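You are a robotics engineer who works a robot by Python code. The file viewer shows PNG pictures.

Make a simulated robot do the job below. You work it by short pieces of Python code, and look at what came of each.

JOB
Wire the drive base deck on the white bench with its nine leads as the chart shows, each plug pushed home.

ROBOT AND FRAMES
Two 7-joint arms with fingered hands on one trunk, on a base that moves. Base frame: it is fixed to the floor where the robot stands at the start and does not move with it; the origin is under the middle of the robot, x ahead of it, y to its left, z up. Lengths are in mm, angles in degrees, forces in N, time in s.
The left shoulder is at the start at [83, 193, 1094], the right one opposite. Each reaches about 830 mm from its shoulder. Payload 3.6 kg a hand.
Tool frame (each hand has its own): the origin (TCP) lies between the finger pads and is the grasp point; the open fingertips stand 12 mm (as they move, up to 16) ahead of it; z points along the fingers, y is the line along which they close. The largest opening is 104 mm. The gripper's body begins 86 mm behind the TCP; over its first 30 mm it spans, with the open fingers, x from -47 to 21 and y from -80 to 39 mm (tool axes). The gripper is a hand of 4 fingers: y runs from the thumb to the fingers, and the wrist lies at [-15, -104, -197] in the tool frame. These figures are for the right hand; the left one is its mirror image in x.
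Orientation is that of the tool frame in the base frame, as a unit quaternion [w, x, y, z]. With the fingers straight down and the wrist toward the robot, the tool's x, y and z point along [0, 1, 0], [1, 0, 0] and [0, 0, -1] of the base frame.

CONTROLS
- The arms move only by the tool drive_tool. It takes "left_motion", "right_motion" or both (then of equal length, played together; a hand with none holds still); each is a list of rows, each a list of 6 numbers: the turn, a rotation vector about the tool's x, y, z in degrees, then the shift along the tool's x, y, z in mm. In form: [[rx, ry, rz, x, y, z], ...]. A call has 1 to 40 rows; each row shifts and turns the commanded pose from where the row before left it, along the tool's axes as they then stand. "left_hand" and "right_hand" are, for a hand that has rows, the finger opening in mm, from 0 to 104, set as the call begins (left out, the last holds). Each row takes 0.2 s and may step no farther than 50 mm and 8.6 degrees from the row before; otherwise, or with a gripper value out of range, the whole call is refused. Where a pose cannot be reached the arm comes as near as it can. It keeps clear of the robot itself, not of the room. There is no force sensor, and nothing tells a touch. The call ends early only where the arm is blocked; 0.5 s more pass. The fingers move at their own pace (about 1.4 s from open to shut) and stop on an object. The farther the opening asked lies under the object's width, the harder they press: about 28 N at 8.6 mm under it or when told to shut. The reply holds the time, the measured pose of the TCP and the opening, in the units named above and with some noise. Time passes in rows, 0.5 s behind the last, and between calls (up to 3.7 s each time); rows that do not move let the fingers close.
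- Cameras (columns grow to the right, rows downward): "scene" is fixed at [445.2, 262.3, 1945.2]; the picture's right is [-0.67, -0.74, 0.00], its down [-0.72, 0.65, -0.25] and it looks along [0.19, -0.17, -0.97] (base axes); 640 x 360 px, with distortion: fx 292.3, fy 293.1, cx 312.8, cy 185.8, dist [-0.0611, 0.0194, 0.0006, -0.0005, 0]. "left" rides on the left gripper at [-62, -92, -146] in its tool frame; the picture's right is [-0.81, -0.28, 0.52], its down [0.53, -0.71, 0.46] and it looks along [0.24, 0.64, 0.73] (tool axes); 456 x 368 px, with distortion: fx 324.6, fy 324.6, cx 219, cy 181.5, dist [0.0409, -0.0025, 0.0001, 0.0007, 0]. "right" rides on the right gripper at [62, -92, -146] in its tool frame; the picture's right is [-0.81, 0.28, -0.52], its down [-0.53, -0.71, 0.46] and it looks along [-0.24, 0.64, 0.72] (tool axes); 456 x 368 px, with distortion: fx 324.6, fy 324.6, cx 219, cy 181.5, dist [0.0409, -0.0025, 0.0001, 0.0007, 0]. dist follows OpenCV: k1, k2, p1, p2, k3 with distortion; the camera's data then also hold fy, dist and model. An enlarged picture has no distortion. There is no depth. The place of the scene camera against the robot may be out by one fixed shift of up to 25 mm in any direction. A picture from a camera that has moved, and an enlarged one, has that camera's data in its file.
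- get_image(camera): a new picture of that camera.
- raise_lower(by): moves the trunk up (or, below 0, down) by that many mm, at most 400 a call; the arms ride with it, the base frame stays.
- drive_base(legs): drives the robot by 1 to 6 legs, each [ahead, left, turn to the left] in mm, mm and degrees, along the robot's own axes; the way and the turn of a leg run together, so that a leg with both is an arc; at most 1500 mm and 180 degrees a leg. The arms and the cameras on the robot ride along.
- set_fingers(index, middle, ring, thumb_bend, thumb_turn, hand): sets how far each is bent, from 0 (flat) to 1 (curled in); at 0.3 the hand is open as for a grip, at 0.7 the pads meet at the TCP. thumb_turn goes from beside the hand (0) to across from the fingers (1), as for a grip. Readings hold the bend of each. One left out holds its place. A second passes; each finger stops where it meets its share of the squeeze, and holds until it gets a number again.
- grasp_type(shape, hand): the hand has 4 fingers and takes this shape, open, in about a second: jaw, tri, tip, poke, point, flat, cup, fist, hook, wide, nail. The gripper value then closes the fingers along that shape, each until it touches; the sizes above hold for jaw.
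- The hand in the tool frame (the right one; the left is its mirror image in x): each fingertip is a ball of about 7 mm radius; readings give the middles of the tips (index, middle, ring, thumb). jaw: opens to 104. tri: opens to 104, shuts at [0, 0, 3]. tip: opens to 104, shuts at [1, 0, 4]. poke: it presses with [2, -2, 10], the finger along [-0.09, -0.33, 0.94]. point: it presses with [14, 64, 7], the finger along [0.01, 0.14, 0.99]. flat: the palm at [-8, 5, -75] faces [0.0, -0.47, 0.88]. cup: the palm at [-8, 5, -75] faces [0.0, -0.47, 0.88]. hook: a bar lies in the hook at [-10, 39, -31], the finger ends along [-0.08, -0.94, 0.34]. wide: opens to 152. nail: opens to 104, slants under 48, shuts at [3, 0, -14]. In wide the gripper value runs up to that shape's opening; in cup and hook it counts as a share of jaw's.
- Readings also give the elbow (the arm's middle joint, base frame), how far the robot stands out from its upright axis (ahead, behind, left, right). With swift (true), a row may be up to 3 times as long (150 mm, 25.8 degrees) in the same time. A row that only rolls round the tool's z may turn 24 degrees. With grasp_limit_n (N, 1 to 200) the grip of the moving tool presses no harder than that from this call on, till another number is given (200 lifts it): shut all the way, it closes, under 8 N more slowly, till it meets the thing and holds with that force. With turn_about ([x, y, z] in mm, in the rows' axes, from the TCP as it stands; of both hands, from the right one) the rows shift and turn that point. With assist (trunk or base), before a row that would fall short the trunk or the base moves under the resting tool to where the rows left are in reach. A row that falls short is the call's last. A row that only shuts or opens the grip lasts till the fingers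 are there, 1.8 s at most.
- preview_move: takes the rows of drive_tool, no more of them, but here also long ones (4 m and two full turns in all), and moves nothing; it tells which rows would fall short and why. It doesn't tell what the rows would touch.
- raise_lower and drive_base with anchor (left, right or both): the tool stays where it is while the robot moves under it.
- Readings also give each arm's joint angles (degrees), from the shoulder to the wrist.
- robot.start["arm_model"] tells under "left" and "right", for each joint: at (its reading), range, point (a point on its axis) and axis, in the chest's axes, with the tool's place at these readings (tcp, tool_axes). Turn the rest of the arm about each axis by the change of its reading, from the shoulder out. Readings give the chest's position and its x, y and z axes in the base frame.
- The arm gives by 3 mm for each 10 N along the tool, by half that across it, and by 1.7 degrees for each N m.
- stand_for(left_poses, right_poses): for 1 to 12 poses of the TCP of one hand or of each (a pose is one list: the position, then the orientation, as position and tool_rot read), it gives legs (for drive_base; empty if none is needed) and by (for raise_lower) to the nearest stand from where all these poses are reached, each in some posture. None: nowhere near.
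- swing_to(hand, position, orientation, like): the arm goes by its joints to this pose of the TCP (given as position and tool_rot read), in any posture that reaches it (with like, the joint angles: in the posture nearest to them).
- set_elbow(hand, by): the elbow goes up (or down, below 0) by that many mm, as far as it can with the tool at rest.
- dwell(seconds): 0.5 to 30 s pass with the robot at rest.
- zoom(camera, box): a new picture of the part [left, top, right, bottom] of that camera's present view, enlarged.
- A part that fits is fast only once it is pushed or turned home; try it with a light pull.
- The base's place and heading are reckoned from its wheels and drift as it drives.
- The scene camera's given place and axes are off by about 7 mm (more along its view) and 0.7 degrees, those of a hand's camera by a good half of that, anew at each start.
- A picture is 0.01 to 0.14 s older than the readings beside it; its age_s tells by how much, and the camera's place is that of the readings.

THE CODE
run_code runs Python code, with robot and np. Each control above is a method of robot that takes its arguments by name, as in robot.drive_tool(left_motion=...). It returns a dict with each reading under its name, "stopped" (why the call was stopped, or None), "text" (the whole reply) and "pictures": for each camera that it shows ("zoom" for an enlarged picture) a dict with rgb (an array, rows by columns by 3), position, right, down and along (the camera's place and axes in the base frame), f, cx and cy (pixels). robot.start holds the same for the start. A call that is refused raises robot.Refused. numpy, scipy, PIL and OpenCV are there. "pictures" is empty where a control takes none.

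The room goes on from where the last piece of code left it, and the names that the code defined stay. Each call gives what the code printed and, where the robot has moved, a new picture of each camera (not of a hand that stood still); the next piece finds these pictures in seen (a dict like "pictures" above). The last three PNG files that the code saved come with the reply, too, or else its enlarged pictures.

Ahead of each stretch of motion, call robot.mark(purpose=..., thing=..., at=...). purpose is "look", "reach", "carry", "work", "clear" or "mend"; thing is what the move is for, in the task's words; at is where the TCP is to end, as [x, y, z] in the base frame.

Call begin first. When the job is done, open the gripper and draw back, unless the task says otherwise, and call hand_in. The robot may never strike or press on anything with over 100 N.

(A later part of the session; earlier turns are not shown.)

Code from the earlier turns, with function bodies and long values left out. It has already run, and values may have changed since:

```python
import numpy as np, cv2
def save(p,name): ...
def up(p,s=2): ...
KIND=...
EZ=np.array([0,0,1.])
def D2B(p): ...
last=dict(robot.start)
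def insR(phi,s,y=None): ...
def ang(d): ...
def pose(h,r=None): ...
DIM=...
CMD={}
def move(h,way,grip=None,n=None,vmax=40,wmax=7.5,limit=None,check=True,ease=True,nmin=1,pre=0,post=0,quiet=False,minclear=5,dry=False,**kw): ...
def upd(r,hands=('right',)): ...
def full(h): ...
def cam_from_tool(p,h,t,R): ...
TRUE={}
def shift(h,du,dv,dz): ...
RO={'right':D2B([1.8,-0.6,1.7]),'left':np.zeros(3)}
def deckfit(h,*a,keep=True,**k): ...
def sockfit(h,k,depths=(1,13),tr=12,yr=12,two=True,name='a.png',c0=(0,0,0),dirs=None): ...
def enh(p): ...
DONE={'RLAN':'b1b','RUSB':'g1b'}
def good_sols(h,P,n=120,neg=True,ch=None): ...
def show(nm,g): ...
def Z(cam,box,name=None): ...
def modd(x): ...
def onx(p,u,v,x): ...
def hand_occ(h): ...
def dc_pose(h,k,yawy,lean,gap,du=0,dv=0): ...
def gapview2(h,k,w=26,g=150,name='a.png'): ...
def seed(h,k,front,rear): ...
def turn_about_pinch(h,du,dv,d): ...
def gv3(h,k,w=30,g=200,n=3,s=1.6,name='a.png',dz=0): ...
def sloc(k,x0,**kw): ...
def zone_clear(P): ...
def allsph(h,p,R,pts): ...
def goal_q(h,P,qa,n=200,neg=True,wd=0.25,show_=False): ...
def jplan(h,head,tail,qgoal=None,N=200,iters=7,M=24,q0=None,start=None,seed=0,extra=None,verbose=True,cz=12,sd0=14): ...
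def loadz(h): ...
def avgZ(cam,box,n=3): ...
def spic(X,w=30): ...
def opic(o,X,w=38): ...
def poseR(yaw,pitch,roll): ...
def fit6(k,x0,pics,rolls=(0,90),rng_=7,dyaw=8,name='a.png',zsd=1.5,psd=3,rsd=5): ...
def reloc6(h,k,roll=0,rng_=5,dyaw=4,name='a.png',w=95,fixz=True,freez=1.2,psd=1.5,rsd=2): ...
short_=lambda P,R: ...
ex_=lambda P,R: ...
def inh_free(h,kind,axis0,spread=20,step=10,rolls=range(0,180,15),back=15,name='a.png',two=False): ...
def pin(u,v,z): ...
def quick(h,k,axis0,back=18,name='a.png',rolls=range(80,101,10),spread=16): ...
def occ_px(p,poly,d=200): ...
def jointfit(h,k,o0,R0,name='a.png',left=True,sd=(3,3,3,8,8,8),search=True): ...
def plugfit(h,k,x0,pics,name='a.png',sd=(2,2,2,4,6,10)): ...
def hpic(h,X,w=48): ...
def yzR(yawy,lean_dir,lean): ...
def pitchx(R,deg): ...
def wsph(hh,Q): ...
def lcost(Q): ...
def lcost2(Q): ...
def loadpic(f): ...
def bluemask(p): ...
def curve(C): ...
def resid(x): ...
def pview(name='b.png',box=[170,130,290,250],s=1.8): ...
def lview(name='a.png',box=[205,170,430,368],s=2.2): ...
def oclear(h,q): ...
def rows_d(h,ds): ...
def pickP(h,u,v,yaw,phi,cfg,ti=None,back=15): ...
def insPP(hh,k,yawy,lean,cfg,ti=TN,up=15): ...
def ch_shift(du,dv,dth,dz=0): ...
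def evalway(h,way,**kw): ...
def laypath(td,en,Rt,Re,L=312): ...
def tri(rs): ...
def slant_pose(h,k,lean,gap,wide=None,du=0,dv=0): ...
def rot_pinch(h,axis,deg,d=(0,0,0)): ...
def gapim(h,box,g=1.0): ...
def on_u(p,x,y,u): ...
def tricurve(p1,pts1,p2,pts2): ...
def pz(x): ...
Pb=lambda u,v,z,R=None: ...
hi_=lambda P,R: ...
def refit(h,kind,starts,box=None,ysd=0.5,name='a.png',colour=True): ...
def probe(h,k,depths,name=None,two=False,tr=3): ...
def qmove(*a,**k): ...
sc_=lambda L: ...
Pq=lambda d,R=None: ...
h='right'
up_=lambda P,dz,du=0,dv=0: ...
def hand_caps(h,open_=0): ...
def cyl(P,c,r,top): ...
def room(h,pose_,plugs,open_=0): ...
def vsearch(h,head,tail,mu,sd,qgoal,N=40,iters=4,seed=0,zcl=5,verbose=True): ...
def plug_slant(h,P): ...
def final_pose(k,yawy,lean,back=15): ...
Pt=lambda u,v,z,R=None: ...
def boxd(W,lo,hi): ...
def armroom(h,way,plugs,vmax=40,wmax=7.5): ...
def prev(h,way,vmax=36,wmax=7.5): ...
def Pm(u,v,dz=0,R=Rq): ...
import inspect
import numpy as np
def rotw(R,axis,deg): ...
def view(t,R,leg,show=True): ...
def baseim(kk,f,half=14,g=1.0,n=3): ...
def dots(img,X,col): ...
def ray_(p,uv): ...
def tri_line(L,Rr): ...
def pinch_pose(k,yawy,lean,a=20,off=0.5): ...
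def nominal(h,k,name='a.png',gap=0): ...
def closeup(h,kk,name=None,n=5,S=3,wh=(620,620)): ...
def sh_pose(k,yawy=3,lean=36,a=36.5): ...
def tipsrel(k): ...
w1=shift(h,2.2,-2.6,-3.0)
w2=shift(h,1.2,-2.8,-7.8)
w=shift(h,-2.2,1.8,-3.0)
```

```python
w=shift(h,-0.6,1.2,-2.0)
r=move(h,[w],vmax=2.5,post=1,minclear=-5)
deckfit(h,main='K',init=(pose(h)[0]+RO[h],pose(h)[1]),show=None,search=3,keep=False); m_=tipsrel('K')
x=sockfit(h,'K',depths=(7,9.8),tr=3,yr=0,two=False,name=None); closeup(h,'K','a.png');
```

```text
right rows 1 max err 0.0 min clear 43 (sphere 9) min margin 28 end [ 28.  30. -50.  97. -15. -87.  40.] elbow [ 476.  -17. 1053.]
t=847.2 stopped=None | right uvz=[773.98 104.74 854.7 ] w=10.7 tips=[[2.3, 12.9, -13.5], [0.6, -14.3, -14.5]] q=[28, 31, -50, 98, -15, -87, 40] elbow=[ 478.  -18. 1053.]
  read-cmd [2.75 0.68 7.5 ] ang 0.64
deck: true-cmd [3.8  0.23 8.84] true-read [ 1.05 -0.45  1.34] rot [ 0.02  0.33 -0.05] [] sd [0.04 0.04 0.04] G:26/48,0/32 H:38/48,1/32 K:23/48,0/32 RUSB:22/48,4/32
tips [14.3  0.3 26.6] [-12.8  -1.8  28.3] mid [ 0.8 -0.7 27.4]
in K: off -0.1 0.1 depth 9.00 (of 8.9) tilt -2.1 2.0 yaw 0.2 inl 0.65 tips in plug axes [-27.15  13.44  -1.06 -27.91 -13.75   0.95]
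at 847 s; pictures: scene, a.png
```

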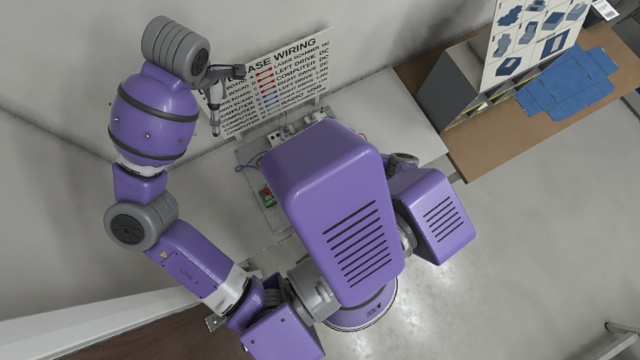

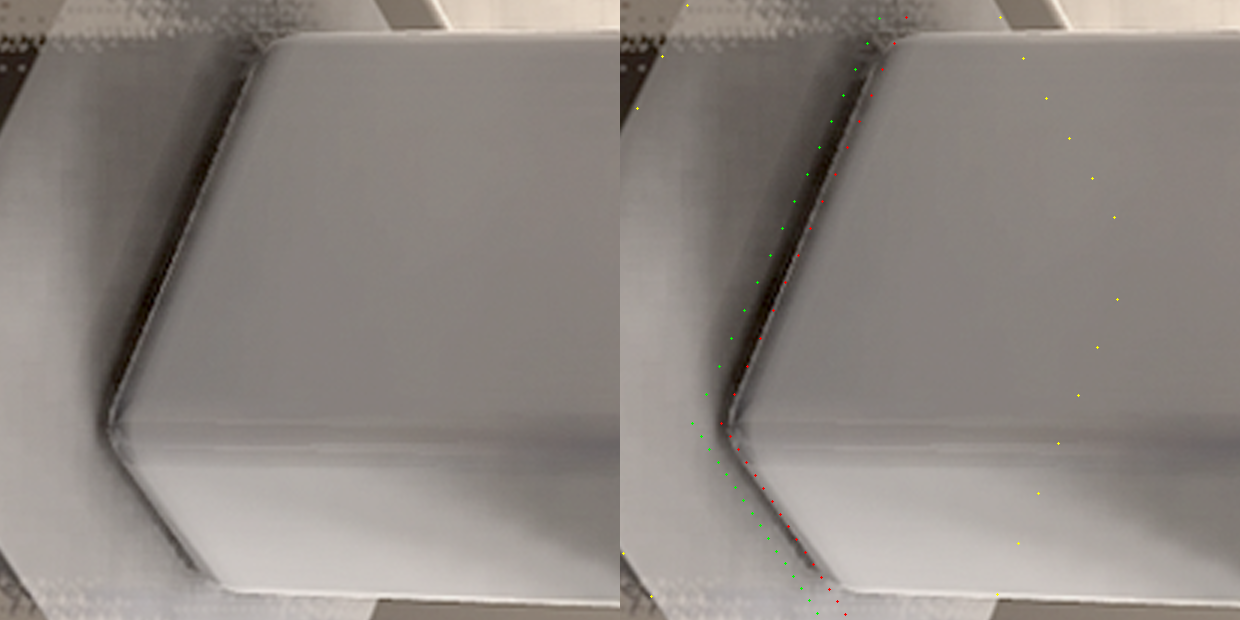

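```python
w=shift(h,1.6,0.6,6.5)
robot.mark(purpose='clear',thing='grey plug in COMPUTER K',at=[float(x) for x in w[0]])
r=move(h,[w],vmax=5,grip=22,limit=10,post=3,minclear=-5)
DONE['K']='g2a (re-pressed flush)'
deckfit(h,main='K',init=(pose(h)[0]+RO[h],pose(h)[1]),show=None,search=3,keep=True); T0=TRUE[h]; m_=tipsrel('K')
ims=[]
for kk in ('K','H','G'):
    deckfit(h,main=kk,init=T0,show=None,search=0,keep=False)
    l=DIM[KIND[kk]]['l']; sockfit(h,kk,depths=(l-2.5,l+.8),tr=3,yr=0,two=False,name=None)
    ims.append(closeup(h,kk,S=2,wh=(560,700)))
save(ims[0],'a.png'); save(ims[1],'b.png'); save(ims[2],'c.png'); TRUE[h]=T0
```

```text
right rows 2 max err 0.0 min clear 46 (sphere 9) min margin 27 end [ 28.  30. -50.  98. -15. -88.  40.] elbow [ 477.  -17. 1053.]
t=848.7 stopped=None | right uvz=[773.06 105.54 855.7 ] w=21.0 tips=[[3.4, 13.6, -16.0], [3.6, -14.7, -17.4]] q=[28, 31, -50, 98, -15, -88, 40] elbow=[ 481.  -16. 1053.]
  read-cmd [0.23 0.87 2.  ] ang 0.20
deck: true-cmd [2.36 1.56 2.65] true-read [2.13 0.69 0.65] rot [0.15 0.3  0.07] [] sd [0.04 0.04 0.05] G:25/48,0/32 H:36/48,2/32 K:18/48,2/32 RUSB:24/48,3/32
tips [15.1  4.7 28.2] [-13.2   4.2  29.3] mid [ 0.9  4.4 28.8]
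deck: true-cmd [2.38 1.55 2.63] true-read [2.16 0.67 0.63] rot [-0.   -0.    0.01] [] sd [0.04 0.04 0.05] G:24/48,0/32 H:37/48,0/32 K:19/48,1/32 RUSB:24/48,6/32
in K: off -0.1 0.2 depth 8.62 (of 8.9) tilt -0.9 2.5 yaw 0.9 inl 0.69 tips in plug axes [-27.87  14.86  -5.45 -28.54 -13.47  -5.42]
deck: true-cmd [2.38 1.55 2.65] true-read [2.15 0.68 0.65] rot [-0.01  0.01 -0.  ] [] sd [0.04 0.04 0.05] G:23/48,0/32 H:35/48,0/32 K:25/48,0/32 RUSB:24/48,8/32
in H: off 0.2 0.2 depth 8.54 (of 8.9) tilt -1.5 0.4 yaw -0.5 inl 0.74 tips in plug axes [-28.48  14.58  39.16 -28.84 -13.74  39.94]
deck: true-cmd [2.38 1.55 2.65] true-read [2.15 0.68 0.65] rot [-0.01  0.01 -0.01] [] sd [0.05 0.04 0.07] G:22/48,0/32 H:37/48,0/32 K:25/48,0/32 RUSB:24/48,8/32
in G: off -0.6 0.2 depth 12.17 (of 12.9) tilt 1.7 0.0 yaw -0.1 inl 0.84 tips in plug axes [-27.01  16.65  83.44 -28.93 -11.61  84.  ]
at 849 s; pictures: scene, right, a.png, b.png, c.png
```

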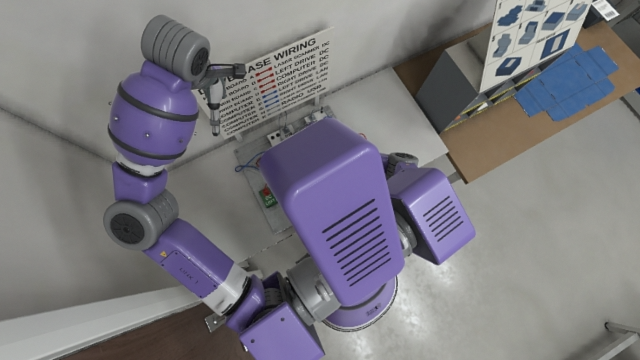

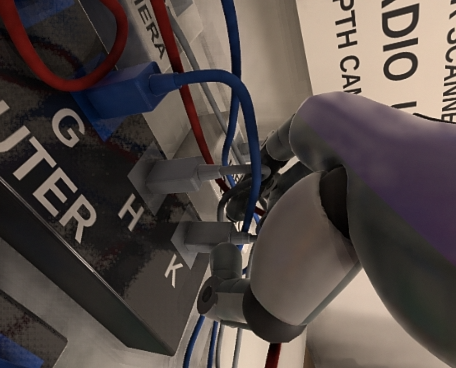

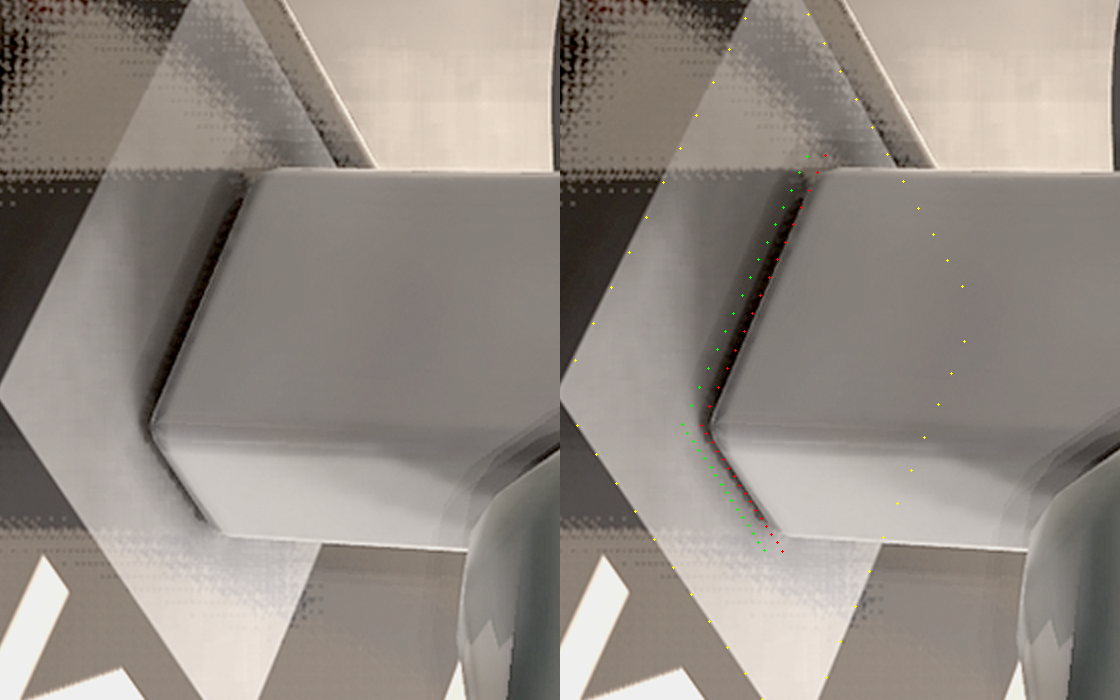

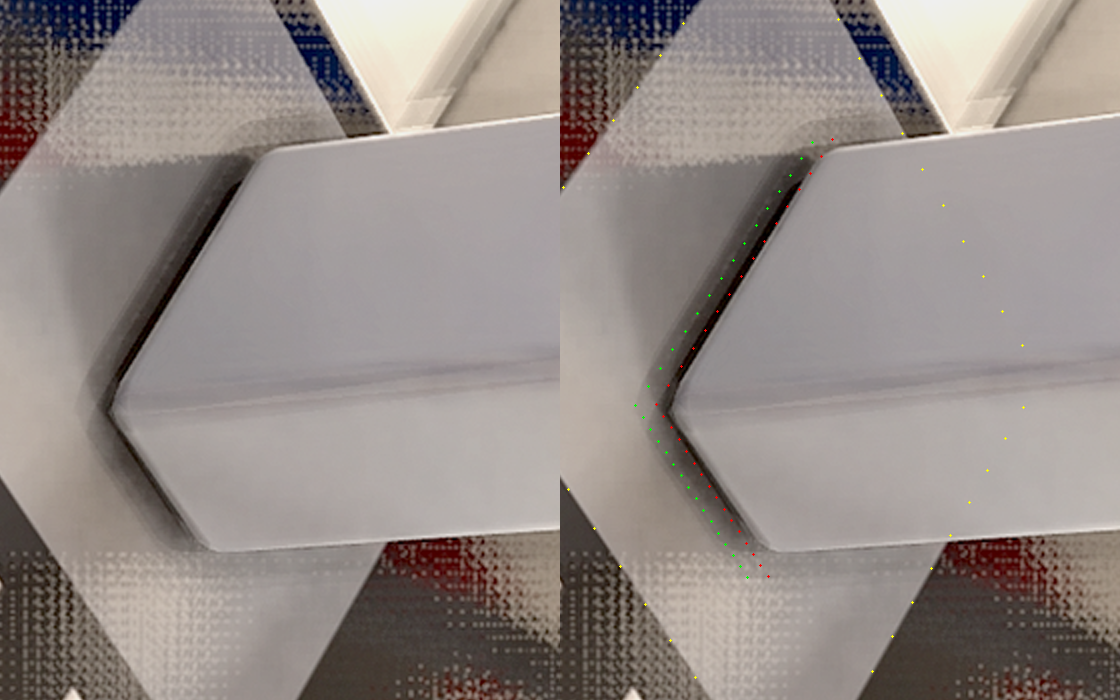

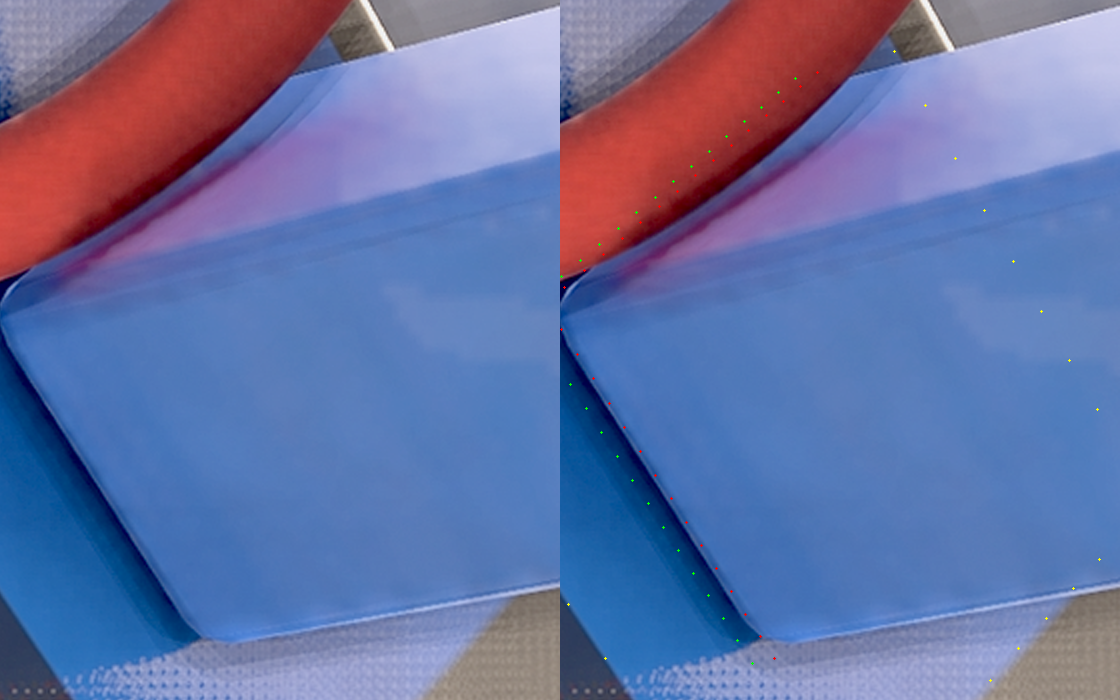

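```python
c0=CMD[h]; side=ang(93); res=[]
hd=np.radians(last['robot x, y, heading'][2]); fw=np.array([np.cos(hd),np.sin(hd),0]); lf=np.array([-np.sin(hd),np.cos(hd),0])
wgt={kk:3 for kk in ('A','B','C','D','SDC','SLAN','RLAN','RDC')}; wgt.update(LDC=1,LLAN=1)
for yawy in (10,20,30,40):
  for lean in (52,):
    Rn=insR(lean,1,ang(yawy))
    for v_ in (150,200,250):
      tn=D2B([750,v_,968])
      for a_ in range(-320,-199,20):
        for l_ in range(-120,61,20):
            o=view(tn,Rn,[a_,l_],False)
            bad=[kk for kk,x in o.items() if x[4] or not(14<x[1]<345 and 14<x[0]<195)]
            res.append((round(sum(wgt.get(b,.3) for b in bad)+o['RDC'][2]/150+o['SDC'][2]/150+abs(l_)/150+(v_-150)/150+yawy/80,2),yawy,lean,v_,a_,l_,bad))
for x in sorted(res)[:14]: print(x)
```

```text
(8.38, 20, 52, 250, -200, 20, ['LDC', 'F', 'K', 'DUSB', 'RUSB'])
(8.8, 40, 52, 150, -240, 60, ['LDC', 'CDC', 'E', 'H', 'DUSB', 'RUSB'])
(8.85, 40, 52, 200, -260, 0, ['LDC', 'CDC', 'E', 'H', 'DUSB', 'RUSB'])
(8.87, 40, 52, 150, -200, 40, ['LDC', 'LLAN', 'E', 'H', 'DUSB', 'RUSB'])
(8.9, 40, 52, 250, -240, -40, ['LDC', 'E', 'H', 'DUSB', 'RUSB'])
(8.97, 20, 52, 250, -200, 40, ['LDC', 'CDC', 'F', 'K', 'DUSB', 'RUSB'])
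(9.02, 40, 52, 150, -260, 60, ['LDC', 'CDC', 'E', 'H', 'DUSB', 'RUSB'])
(9.07, 40, 52, 150, -220, 40, ['LDC', 'LLAN', 'E', 'H', 'DUSB', 'RUSB'])
(9.11, 40, 52, 200, -220, 0, ['LDC', 'LLAN', 'E', 'H', 'DUSB', 'RUSB'])
(9.13, 10, 52, 200, -200, 40, ['LDC', 'LLAN', 'CDC', 'F', 'K', 'DUSB', 'RUSB'])
(9.18, 40, 52, 200, -220, -20, ['LDC', 'LLAN', 'E', 'H', 'DUSB', 'RUSB'])
(9.21, 10, 52, 250, -200, 20, ['LDC', 'LLAN', 'CDC', 'F', 'DUSB', 'RUSB'])
(9.22, 10, 52, 250, -200, 0, ['LDC', 'LLAN', 'CDC', 'F', 'K', 'DUSB', 'RUSB'])
(9.33, 40, 52, 200, -240, 0, ['LDC', 'LLAN', 'E', 'H', 'DUSB', 'RUSB'])
at 849 s; pictures: none, as the robot has not moved
```

```python
Rn=insR(52,1,ang(40)); tn=D2B([750,200,970])
wayo=[(c0[0]+side*6+EZ*14,c0[1]),(c0[0]+side*18+EZ*36,c0[1]),(c0[0]+side*34+EZ*78,c0[1]),(tn,Rn)]
print(evalway(h,wayo),prev(h,wayo))
print(armroom(h,wayo,['E','F','G','H','SDC','SLAN','LLAN','A','B','C']))
for a_ in (-230,-245,-260): view(tn,Rn,[a_,0])
```

```text
{'n': 9, 'err': np.float64(0.0), 'clear': 68, 'marg': 14, 'q6': 89, 'oc': 251, 'cam': 0, 'dq': 6, 'end': array([ 30.,  33., -59., 123., -23., -89.,   9.])} every row is in reach
{'E': (105, 62), 'F': (79, 44), 'G': (47, 13), 'H': (19, -17), 'SDC': (66, 19), 'SLAN': (52, 33), 'LLAN': (103, 73), 'A': (89, 54), 'B': (84, 48), 'C': (95, 63)}
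cam [ 351.  231. 1009.] tcp [522. 173. 970.]
{'A': (104, 49, 297, 35, []), 'B': (101, 105, 292, 36, []), 'C': (98, 158, 293, 36, []), 'D': (95, 209, 300, 34, []), 'LDC': (161, -43, 403, 25, []), 'LLAN': (158, 7, 385, 26, []), 'SDC': (154, 83, 372, 27, []), 'SLAN': (147, 185, 373, 27, []), 'RLAN': (140, 251, 389, 26, []), 'RDC': (137, 290, 408, 25, []), 'CDC': (190, 55, 466, 21, []), 'E': (187, 88, 459, 22, ['SDC']), 'F': (184, 121, 455, 22, []), 'G': (181, 153, 456, 22, []), 'H': (179, 184, 460, 22, ['SLAN']), 'K': (176, 215, 469, 21, []), 'DUSB': (204, 142, 544, 18, []), 'RUSB': (197, 212, 560, 18, ['K'])}
cam [ 337.  229. 1009.] tcp [507. 171. 970.]
{'A': (115, 52, 310, 33, []), 'B': (112, 105, 304, 34, []), 'C': (109, 155, 305, 34, []), 'D': (106, 204, 312, 33, []), 'LDC': (168, -37, 415, 24, []), 'LLAN': (164, 11, 398, 25, []), 'SDC': (160, 84, 385, 26, []), 'SLAN': (153, 182, 386, 26, []), 'RLAN': (146, 245, 401, 25, []), 'RDC': (143, 283, 419, 24, []), 'CDC': (194, 56, 480, 21, []), 'E': (191, 89, 472, 21, ['SDC']), 'F': (188, 121, 469, 21, []), 'G': (185, 152, 469, 21, []), 'H': (183, 182, 474, 21, ['SLAN']), 'K': (180, 212, 482, 21, []), 'DUSB': (207, 141, 558, 18, []), 'RUSB': (200, 209, 573, 17, ['K'])}
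cam [ 322.  227. 1009.] tcp [492. 169. 970.]
{'A': (124, 55, 322, 32, []), 'B': (121, 105, 317, 32, []), 'C': (118, 153, 317, 32, []), 'D': (115, 199, 323, 32, []), 'LDC': (174, -31, 428, 23, []), 'LLAN': (170, 15, 411, 24, []), 'SDC': (166, 85, 398, 25, []), 'SLAN': (159, 180, 399, 25, []), 'RLAN': (152, 240, 413, 24, []), 'RDC': (149, 277, 431, 23, []), 'CDC': (198, 58, 494, 20, []), 'E': (195, 89, 486, 20, ['SDC']), 'F': (192, 120, 483, 21, []), 'G': (189, 150, 483, 21, []), 'H': (187, 180, 487, 20, ['SLAN']), 'K': (184, 209, 495, 20, []), 'DUSB': (210, 140, 572, 17, []), 'RUSB': (203, 207, 586, 17, ['K'])}
at 849 s; pictures: scene
```

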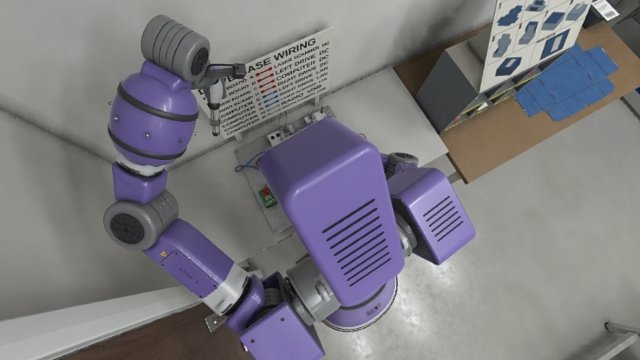

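```python
robot.mark(purpose='clear',thing='grey plug in COMPUTER K',at=[float(x) for x in wayo[2][0]])
r=move(h,wayo[:3],vmax=18,limit=200,minclear=-5)
deckfit(h,main='K',show=None,search=4,keep=True); T0=TRUE[h]
f=full(h); save(up({'rgb':np.clip(f['rgb']*1.3,0,255).astype(np.uint8)},2),'b.png')
ims=[]
for kk in ('G','H','K','RUSB'):
    deckfit(h,main=kk,init=T0,show=None,search=0,keep=False)
    l=DIM[KIND[kk]]['l']; sockfit(h,kk,depths=(l-2.5,l+.8),tr=3,yr=0,two=False,name=None)
    ims.append(cv2.resize(nominal(h,kk,None),None,fx=.6,fy=.6,interpolation=cv2.INTER_AREA))
save(np.concatenate([np.concatenate(ims[:2],1),np.concatenate(ims[2:4],1)],0),'a.png'); TRUE[h]=T0
```

```text
right rows 6 max err 0.0 min clear 58 (sphere 9) min margin 14 end [  31.   26.  -46.  109.  -15. -101.   30.] elbow [ 494.    5. 1052.]
t=850.9 stopped=None | right uvz=[770.03 139.96 933.5 ] w=22.2 tips=[[2.0, 16.9, -13.9], [2.0, -19.8, -14.7]] q=[34, 28, -50, 109, -12, -102, 34] elbow=[ 505.    0. 1063.]
  read-cmd [-1.02  1.34  1.8 ] ang 0.36
deck: true-cmd [-0.1   1.7   3.82] true-read [0.91 0.35 2.01] rot [0.25 0.12 0.16] [] sd [0.03 0.04 0.05] G:22/48,0/32 H:30/48,1/32 K:17/48,1/32 DUSB:30/48,0/32 RUSB:33/48,0/32
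deck: true-cmd [-0.11  1.7   3.83] true-read [0.91 0.36 2.03] rot [ 0.  0. -0.] [] sd [0.03 0.03 0.07] G:22/48,0/32 H:30/48,1/32 K:23/48,1/32 DUSB:30/48,0/32 RUSB:33/48,0/32
in G: off -0.4 0.2 depth 12.05 (of 12.9) tilt 1.8 0.6 yaw 0.3 inl 0.73 tips in plug axes [-105.63   17.72   50.68 -107.55  -18.91   52.05]
deck: true-cmd [-0.1   1.72  3.84] true-read [0.91 0.38 2.04] rot [-0.    0.01 -0.01] [] sd [0.03 0.04 0.06] G:22/48,0/32 H:30/48,0/32 K:23/48,1/32 DUSB:30/48,0/32 RUSB:33/48,0/32
in H: off 0.1 0.3 depth 8.36 (of 8.9) tilt -0.9 -0.6 yaw 0.5 inl 0.74 tips in plug axes [-106.06   12.43    8.93 -106.23  -24.26   10.14]
deck: true-cmd [-0.11  1.7   3.82] true-read [0.91 0.36 2.02] rot [ 0. -0. -0.] [] sd [0.03 0.04 0.05] G:22/48,0/32 H:30/48,0/32 K:17/48,2/32 DUSB:30/48,0/32 RUSB:35/48,0/32
in K: off 0.1 0.0 depth 8.55 (of 8.9) tilt 0.3 0.8 yaw 1.9 inl 0.63 tips in plug axes [-105.49   15.92  -37.66 -106.45  -20.77  -37.33]
deck: true-cmd [-0.11  1.72  3.85] true-read [0.9  0.38 2.05] rot [-0.    0.   -0.01] [] sd [0.04 0.03 0.05] G:22/48,0/32 H:30/48,1/32 K:23/48,1/32 DUSB:30/48,0/32 RUSB:32/48,0/32
in RUSB: off -0.0 0.2 depth 8.44 (of 8.9) tilt -2.0 -0.0 yaw -0.7 inl 0.58 tips in plug axes [-103.2   -85.02  -50.31 -102.68 -121.67  -48.31]
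at 851 s; pictures: scene, right, b.png, a.png
```

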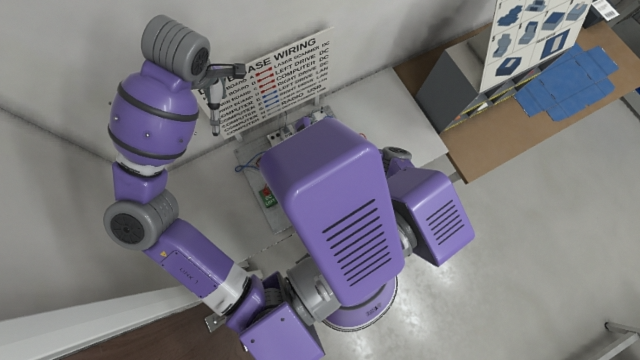

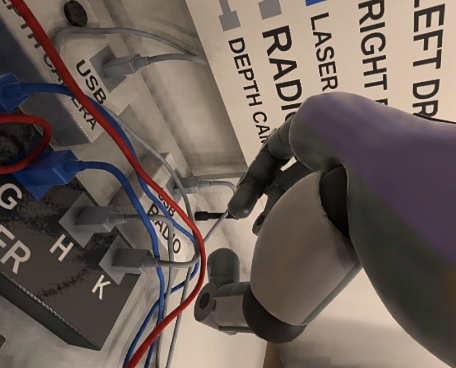

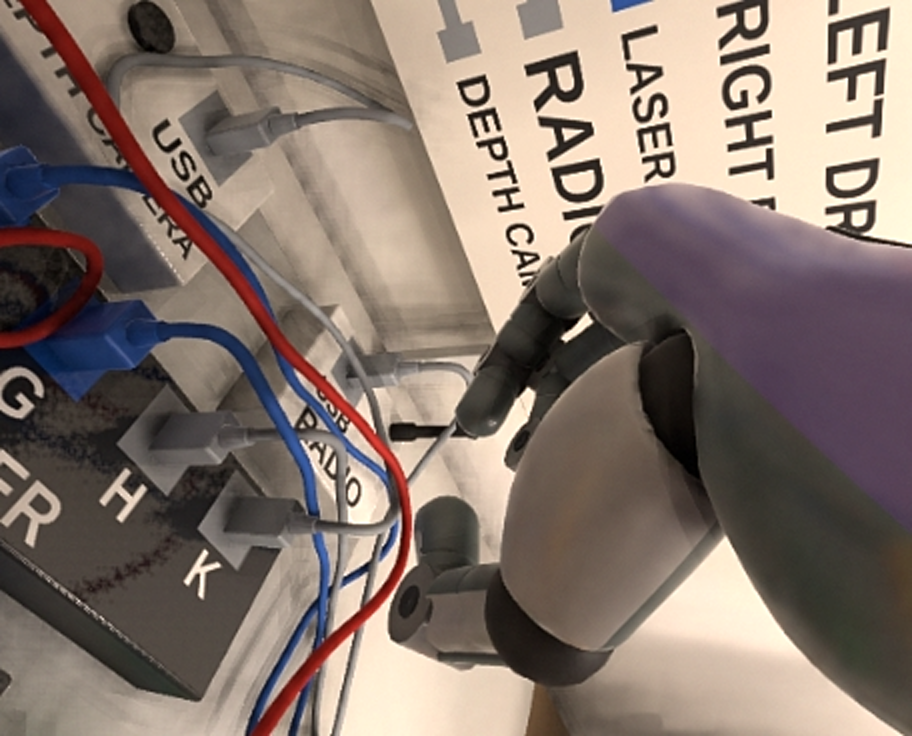

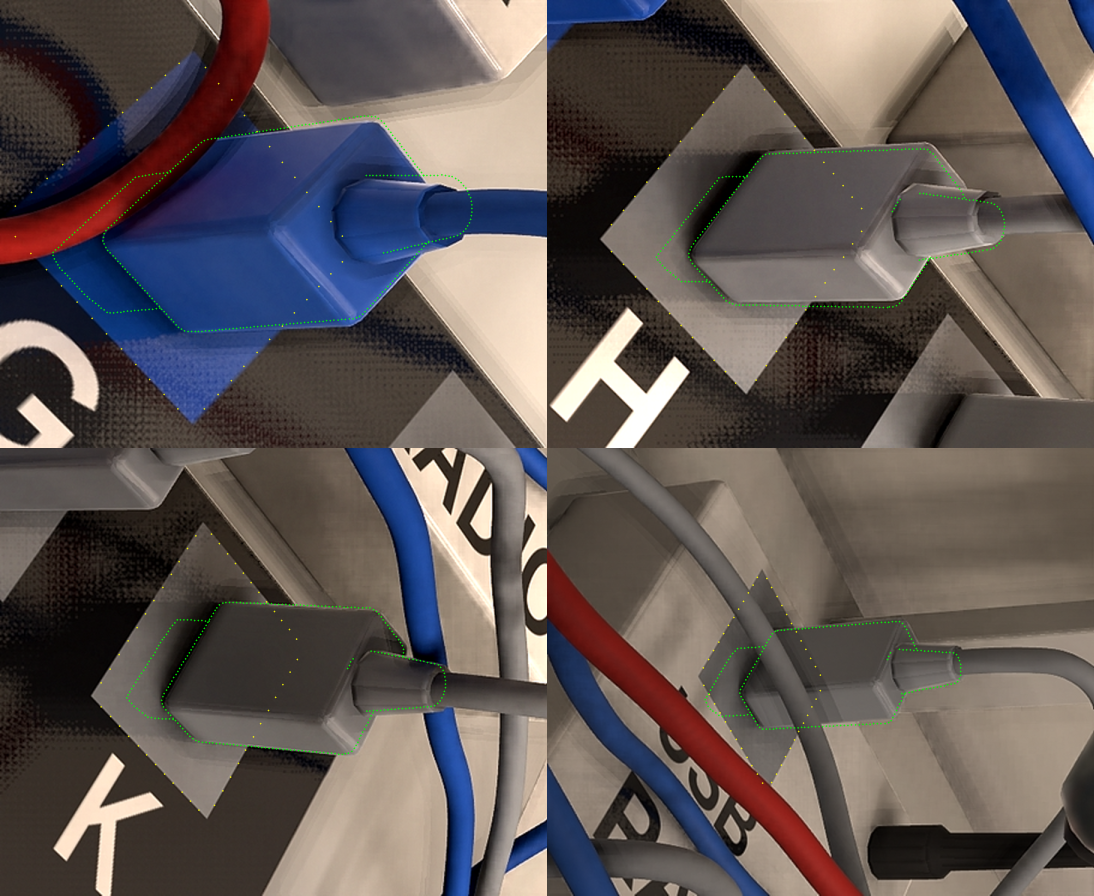

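```python
Rn=insR(59,1,ang(40)); tn=D2B([750,200,974])
print(evalway(h,[(tn,Rn)]))
robot.mark(purpose='clear',thing='wired deck',at=[float(x) for x in tn])
r=move(h,[(tn,Rn)],grip=104,limit=200,vmax=25)
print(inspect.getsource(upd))
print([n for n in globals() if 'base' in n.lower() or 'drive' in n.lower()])
```

```text
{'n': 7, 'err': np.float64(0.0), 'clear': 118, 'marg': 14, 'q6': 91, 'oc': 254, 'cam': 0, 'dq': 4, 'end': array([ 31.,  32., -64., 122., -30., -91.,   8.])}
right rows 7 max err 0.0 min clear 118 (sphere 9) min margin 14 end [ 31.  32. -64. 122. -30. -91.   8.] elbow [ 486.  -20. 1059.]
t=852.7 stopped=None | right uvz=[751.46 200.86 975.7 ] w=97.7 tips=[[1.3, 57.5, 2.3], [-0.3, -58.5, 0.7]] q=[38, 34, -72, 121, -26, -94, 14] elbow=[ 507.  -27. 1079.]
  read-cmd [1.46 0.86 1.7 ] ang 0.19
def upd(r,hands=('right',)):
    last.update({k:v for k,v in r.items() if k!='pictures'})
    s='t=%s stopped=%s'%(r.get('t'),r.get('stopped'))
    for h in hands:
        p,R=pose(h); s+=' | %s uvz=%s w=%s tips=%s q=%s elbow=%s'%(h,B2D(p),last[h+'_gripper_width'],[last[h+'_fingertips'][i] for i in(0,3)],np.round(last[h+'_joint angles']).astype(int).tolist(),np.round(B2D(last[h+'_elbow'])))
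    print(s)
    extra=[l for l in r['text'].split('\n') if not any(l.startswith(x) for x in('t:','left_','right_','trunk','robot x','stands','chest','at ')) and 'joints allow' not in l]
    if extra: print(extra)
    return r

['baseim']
at 853 s; pictures: scene, right
```

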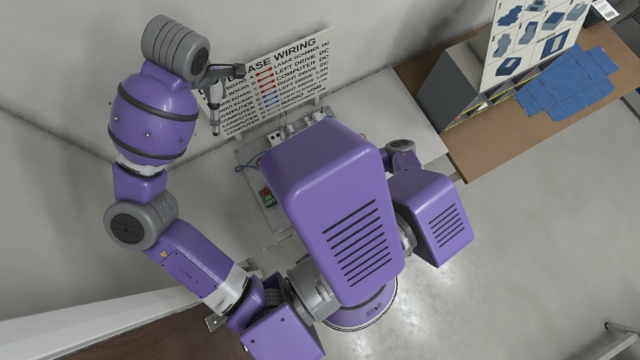

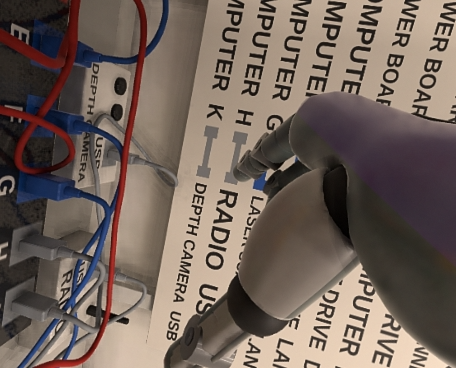

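```python
deckfit(h,main='G',init=(pose(h)[0]+RO[h],pose(h)[1]),show=None,search=4,keep=True); T0=TRUE[h]
ims=[]
for kk in ('E','F','G','H','K','DUSB'):
    try:
        deckfit(h,main=kk,init=T0,show=None,search=0,keep=False)
        l=DIM[KIND[kk]]['l']; sockfit(h,kk,depths=(l-2.5,l+.8),tr=3,yr=0,two=False,name=None)
    except Exception as e: print(kk,repr(e))
    ims.append(cv2.resize(nominal(h,kk,None),None,fx=.5,fy=.5,interpolation=cv2.INTER_AREA))
save(np.concatenate([np.concatenate(ims[:3],1),np.concatenate(ims[3:],1)],0),'a.png'); TRUE[h]=T0
f=cam_from_tool(full(h),h,*T0)
ims=[baseim(kk,f,half=13) for kk in ('E','F','G','H','K','DUSB')]
save(np.concatenate([np.concatenate(ims[:3],1),np.concatenate(ims[3:],1)],0),'b.png')
```

```text
deck: true-cmd [3.14 1.33 3.14] true-read [1.67 0.47 1.44] rot [ 0.09  0.33 -0.11] [] sd [0.04 0.02 0.03] E:23/48,2/32 F:21/48,0/32 G:24/48,0/32 H:39/48,1/32 K:26/48,1/32
deck: true-cmd [3.13 1.37 3.12] true-read [1.67 0.51 1.42] rot [-0.02 -0.01 -0.  ] [] sd [0.07 0.02 0.06] E:23/48,2/32 F:21/48,0/32 G:24/48,0/32 H:39/48,1/32 K:26/48,1/32
in E: off -0.4 -0.1 depth 12.01 (of 12.9) tilt -1.6 0.3 yaw -1.0 inl 0.49 tips in plug axes [-135.36   22.64   51.85 -136.33  -65.26  127.58]
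deck: true-cmd [3.15 1.34 3.11] true-read [1.68 0.49 1.41] rot [-0.01 -0.01  0.  ] [] sd [0.06 0.02 0.05] E:23/48,2/32 F:20/48,0/32 G:24/48,0/32 H:39/48,0/32 K:26/48,1/32
in F: off 0.1 0.1 depth 12.02 (of 12.9) tilt 3.0 0.1 yaw -0.4 inl 0.53 tips in plug axes [-132.95   32.02    8.7  -140.78  -56.31   83.52]
deck: true-cmd [3.15 1.3  3.13] true-read [1.69 0.44 1.43] rot [0.01 0.   0.02] [] sd [0.04 0.02 0.03] E:23/48,7/32 F:21/48,0/32 G:24/48,0/32 H:39/48,0/32 K:26/48,1/32
in G: off 0.3 -0.1 depth 12.53 (of 12.9) tilt 2.3 -0.2 yaw 0.4 inl 0.68 tips in plug axes [-133.98   30.35  -34.38 -140.34  -59.12   39.21]
deck: true-cmd [3.14 1.37 3.14] true-read [1.67 0.51 1.44] rot [-0.02 -0.   -0.01] [] sd [0.03 0.02 0.03] E:23/48,4/32 F:21/48,0/32 G:24/48,0/32 H:39/48,0/32 K:26/48,1/32
in H: off 0.3 0.1 depth 8.70 (of 8.9) tilt -1.2 -0.5 yaw -0.1 inl 0.66 tips in plug axes [-136.24   21.62  -77.83 -136.8   -67.43   -3.46]
deck: true-cmd [3.14 1.31 3.12] true-read [1.68 0.45 1.42] rot [ 0.   -0.    0.02] [] sd [0.04 0.02 0.04] E:23/48,4/32 F:21/48,0/32 G:24/48,0/32 H:39/48,0/32 K:26/48,1/32
in K: off 0.0 -0.1 depth 8.93 (of 8.9) tilt -1.9 2.6 yaw -0.5 inl 0.70 tips in plug axes [-130.3    19.32 -129.3  -133.73  -69.27  -54.46]
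deck: true-cmd [2.57 1.1  3.11] true-read [1.1  0.24 1.41] rot [ 0.02 -0.24  0.12] [] sd [0.05 0.04 0.04] E:23/48,7/32 F:21/48,0/32 G:24/48,0/32 H:39/48,1/32 K:26/48,2/32 DUSB:26/48,4/32
in DUSB: off 0.1 -0.1 depth 8.57 (of 8.9) tilt -4.0 2.9 yaw -1.4 inl 0.57 tips in plug axes [-128.81  -80.72  -22.57 -128.76 -168.09   53.77]
at 909 s; pictures: a.png, b.png
```

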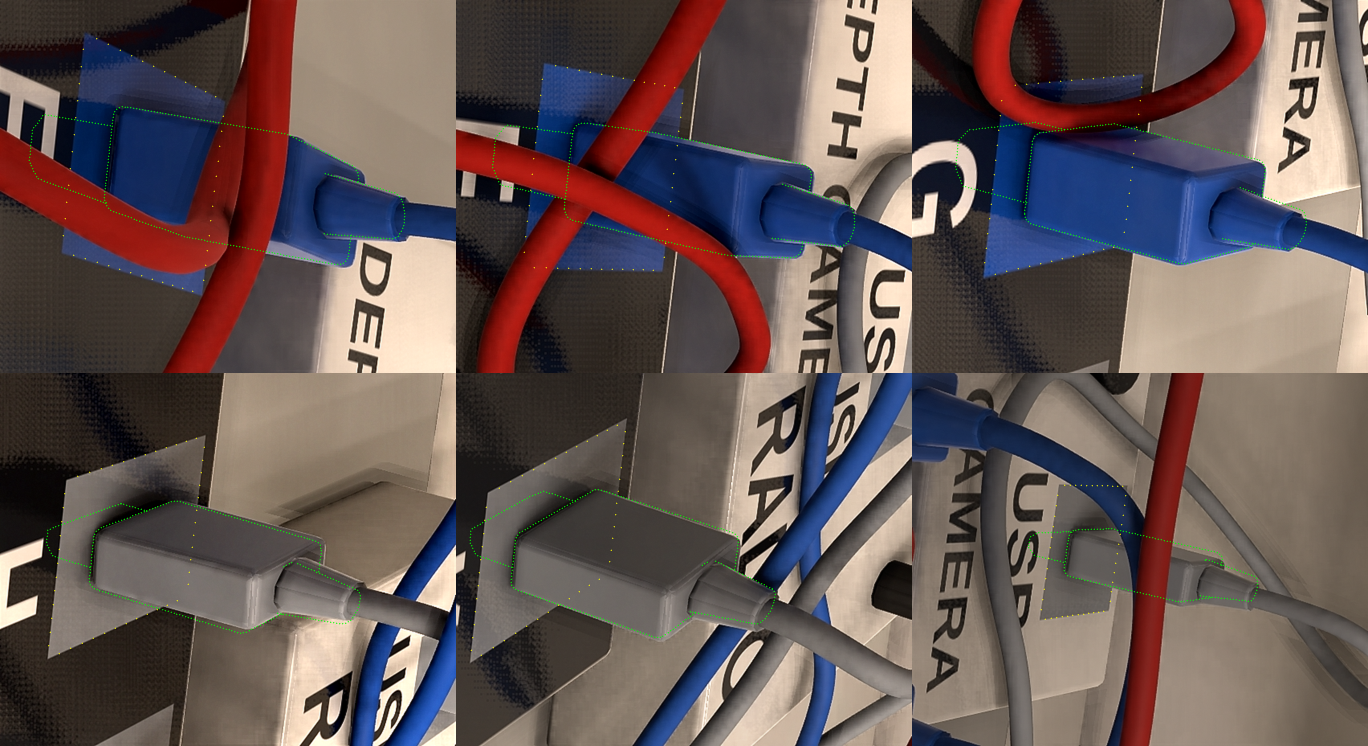

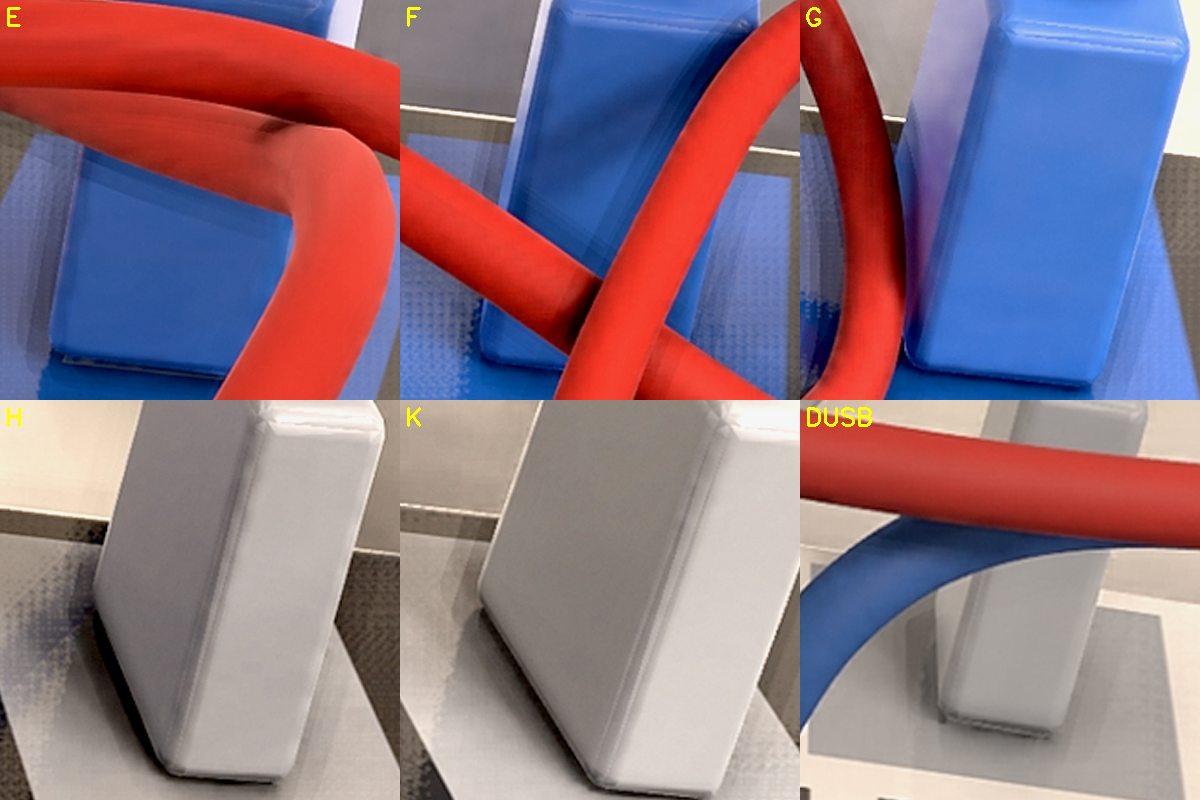

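```python
deckfit(h,main='E',init=T0,show=None,search=0,keep=False)
a=closeup(h,'E',S=2,wh=(520,600),n=3)
deckfit(h,main='G',init=T0,show=None,search=0,keep=False)
b=closeup(h,'G',S=2,wh=(520,600),n=3)
save(a,'a.png'); save(b,'b.png'); TRUE[h]=T0
lview('m.png',[290,30,456,240],2.2)
```

```text
deck: true-cmd [3.13 1.36 3.1 ] true-read [1.67 0.5  1.4 ] rot [-0.02 -0.01 -0.  ] [] sd [0.07 0.02 0.06] E:23/48,1/32 F:21/48,0/32 G:24/48,0/32 H:39/48,0/32 K:26/48,1/32
deck: true-cmd [3.17 1.28 3.12] true-read [1.7  0.43 1.42] rot [0.01 0.   0.02] [] sd [0.04 0.02 0.03] E:23/48,6/32 F:21/48,0/32 G:24/48,0/32 H:39/48,1/32 K:26/48,1/32
at 923 s; pictures: a.png, b.png, m.png
```

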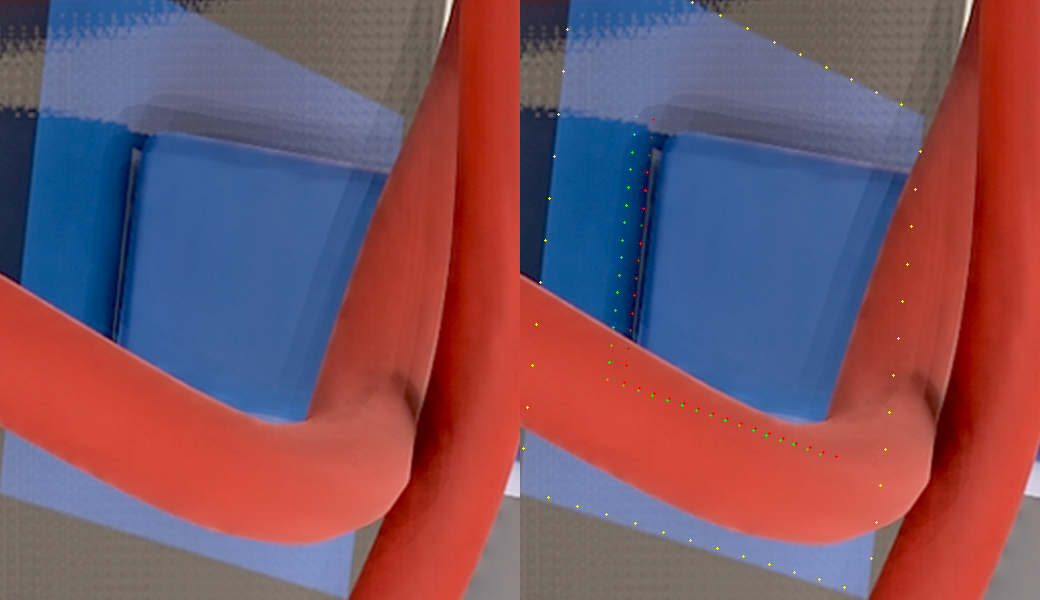

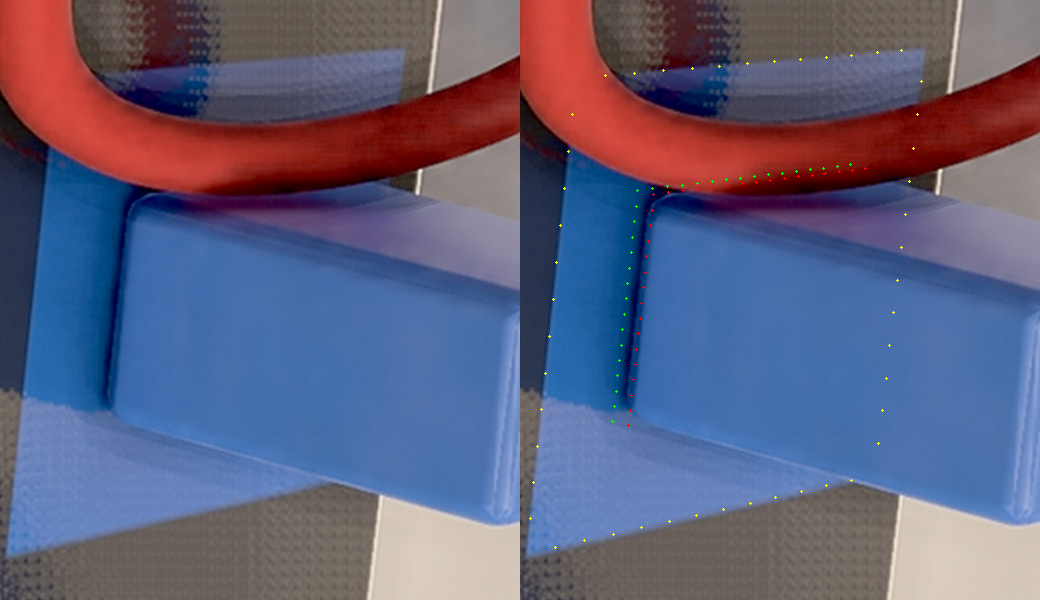

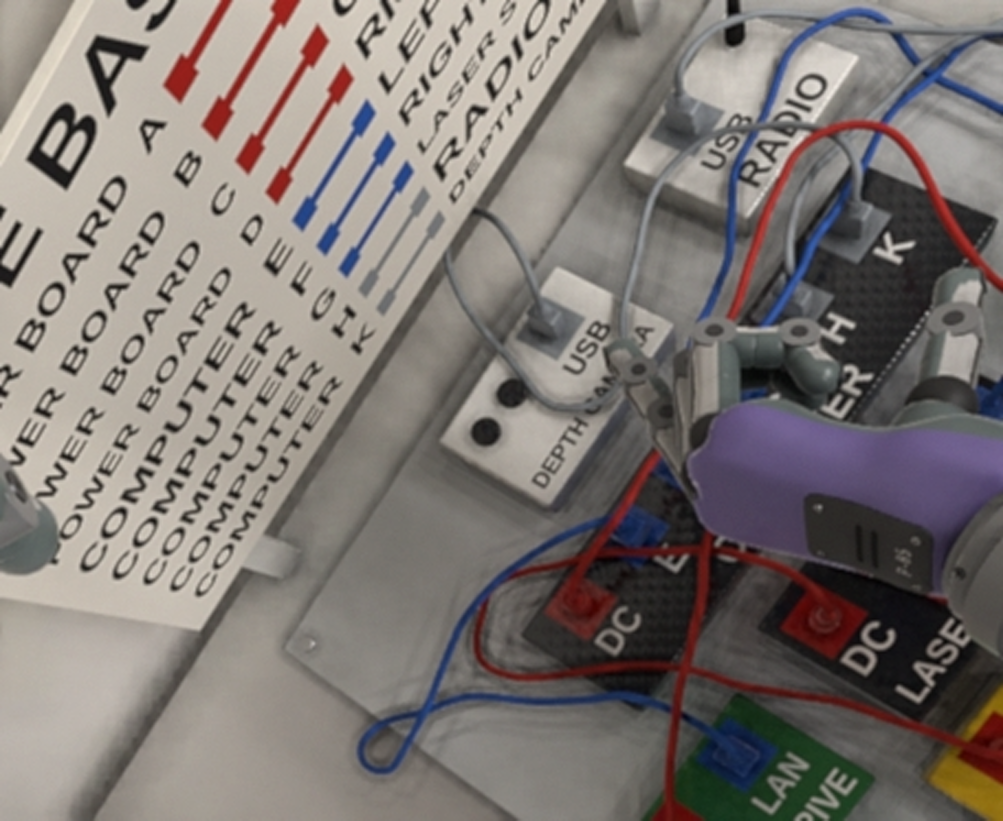

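```python
dest=CMD[h][0]-fw*250
robot.mark(purpose='clear',thing='wired deck',at=[float(x) for x in dest])
r=robot.drive_base(legs=[[-250,0,0]]); upd(r,hands=('right','left'))
for hh in ('right','left'): CMD[hh]=pose(hh)
print(last['robot x, y, heading'])
f=full(h); save(up({'rgb':np.clip(f['rgb']*1.3,0,255).astype(np.uint8)},2),'b.png')
pview('p.png',[215,70,455,250],1.8)
```

```text
t=926.4 stopped=None | right uvz=[507.24 167.81 975.5 ] w=97.7 tips=[[1.3, 57.5, 2.3], [-0.3, -58.5, 0.7]] q=[38, 34, -72, 121, -26, -94, 14] elbow=[ 263.  -57. 1079.] | left uvz=[ 487.46  366.2  1378.6 ] w=103.7 tips=[[-6.5, 57.9, 3.6], [0.2, -59.3, 1.9]] q=[119, 18, -65, 78, 90, -115, 30] elbow=[ 329.  560. 1434.]
[139.2, 239.6, -8.0]
at 928 s; pictures: scene, right, left, b.png, p.png
```

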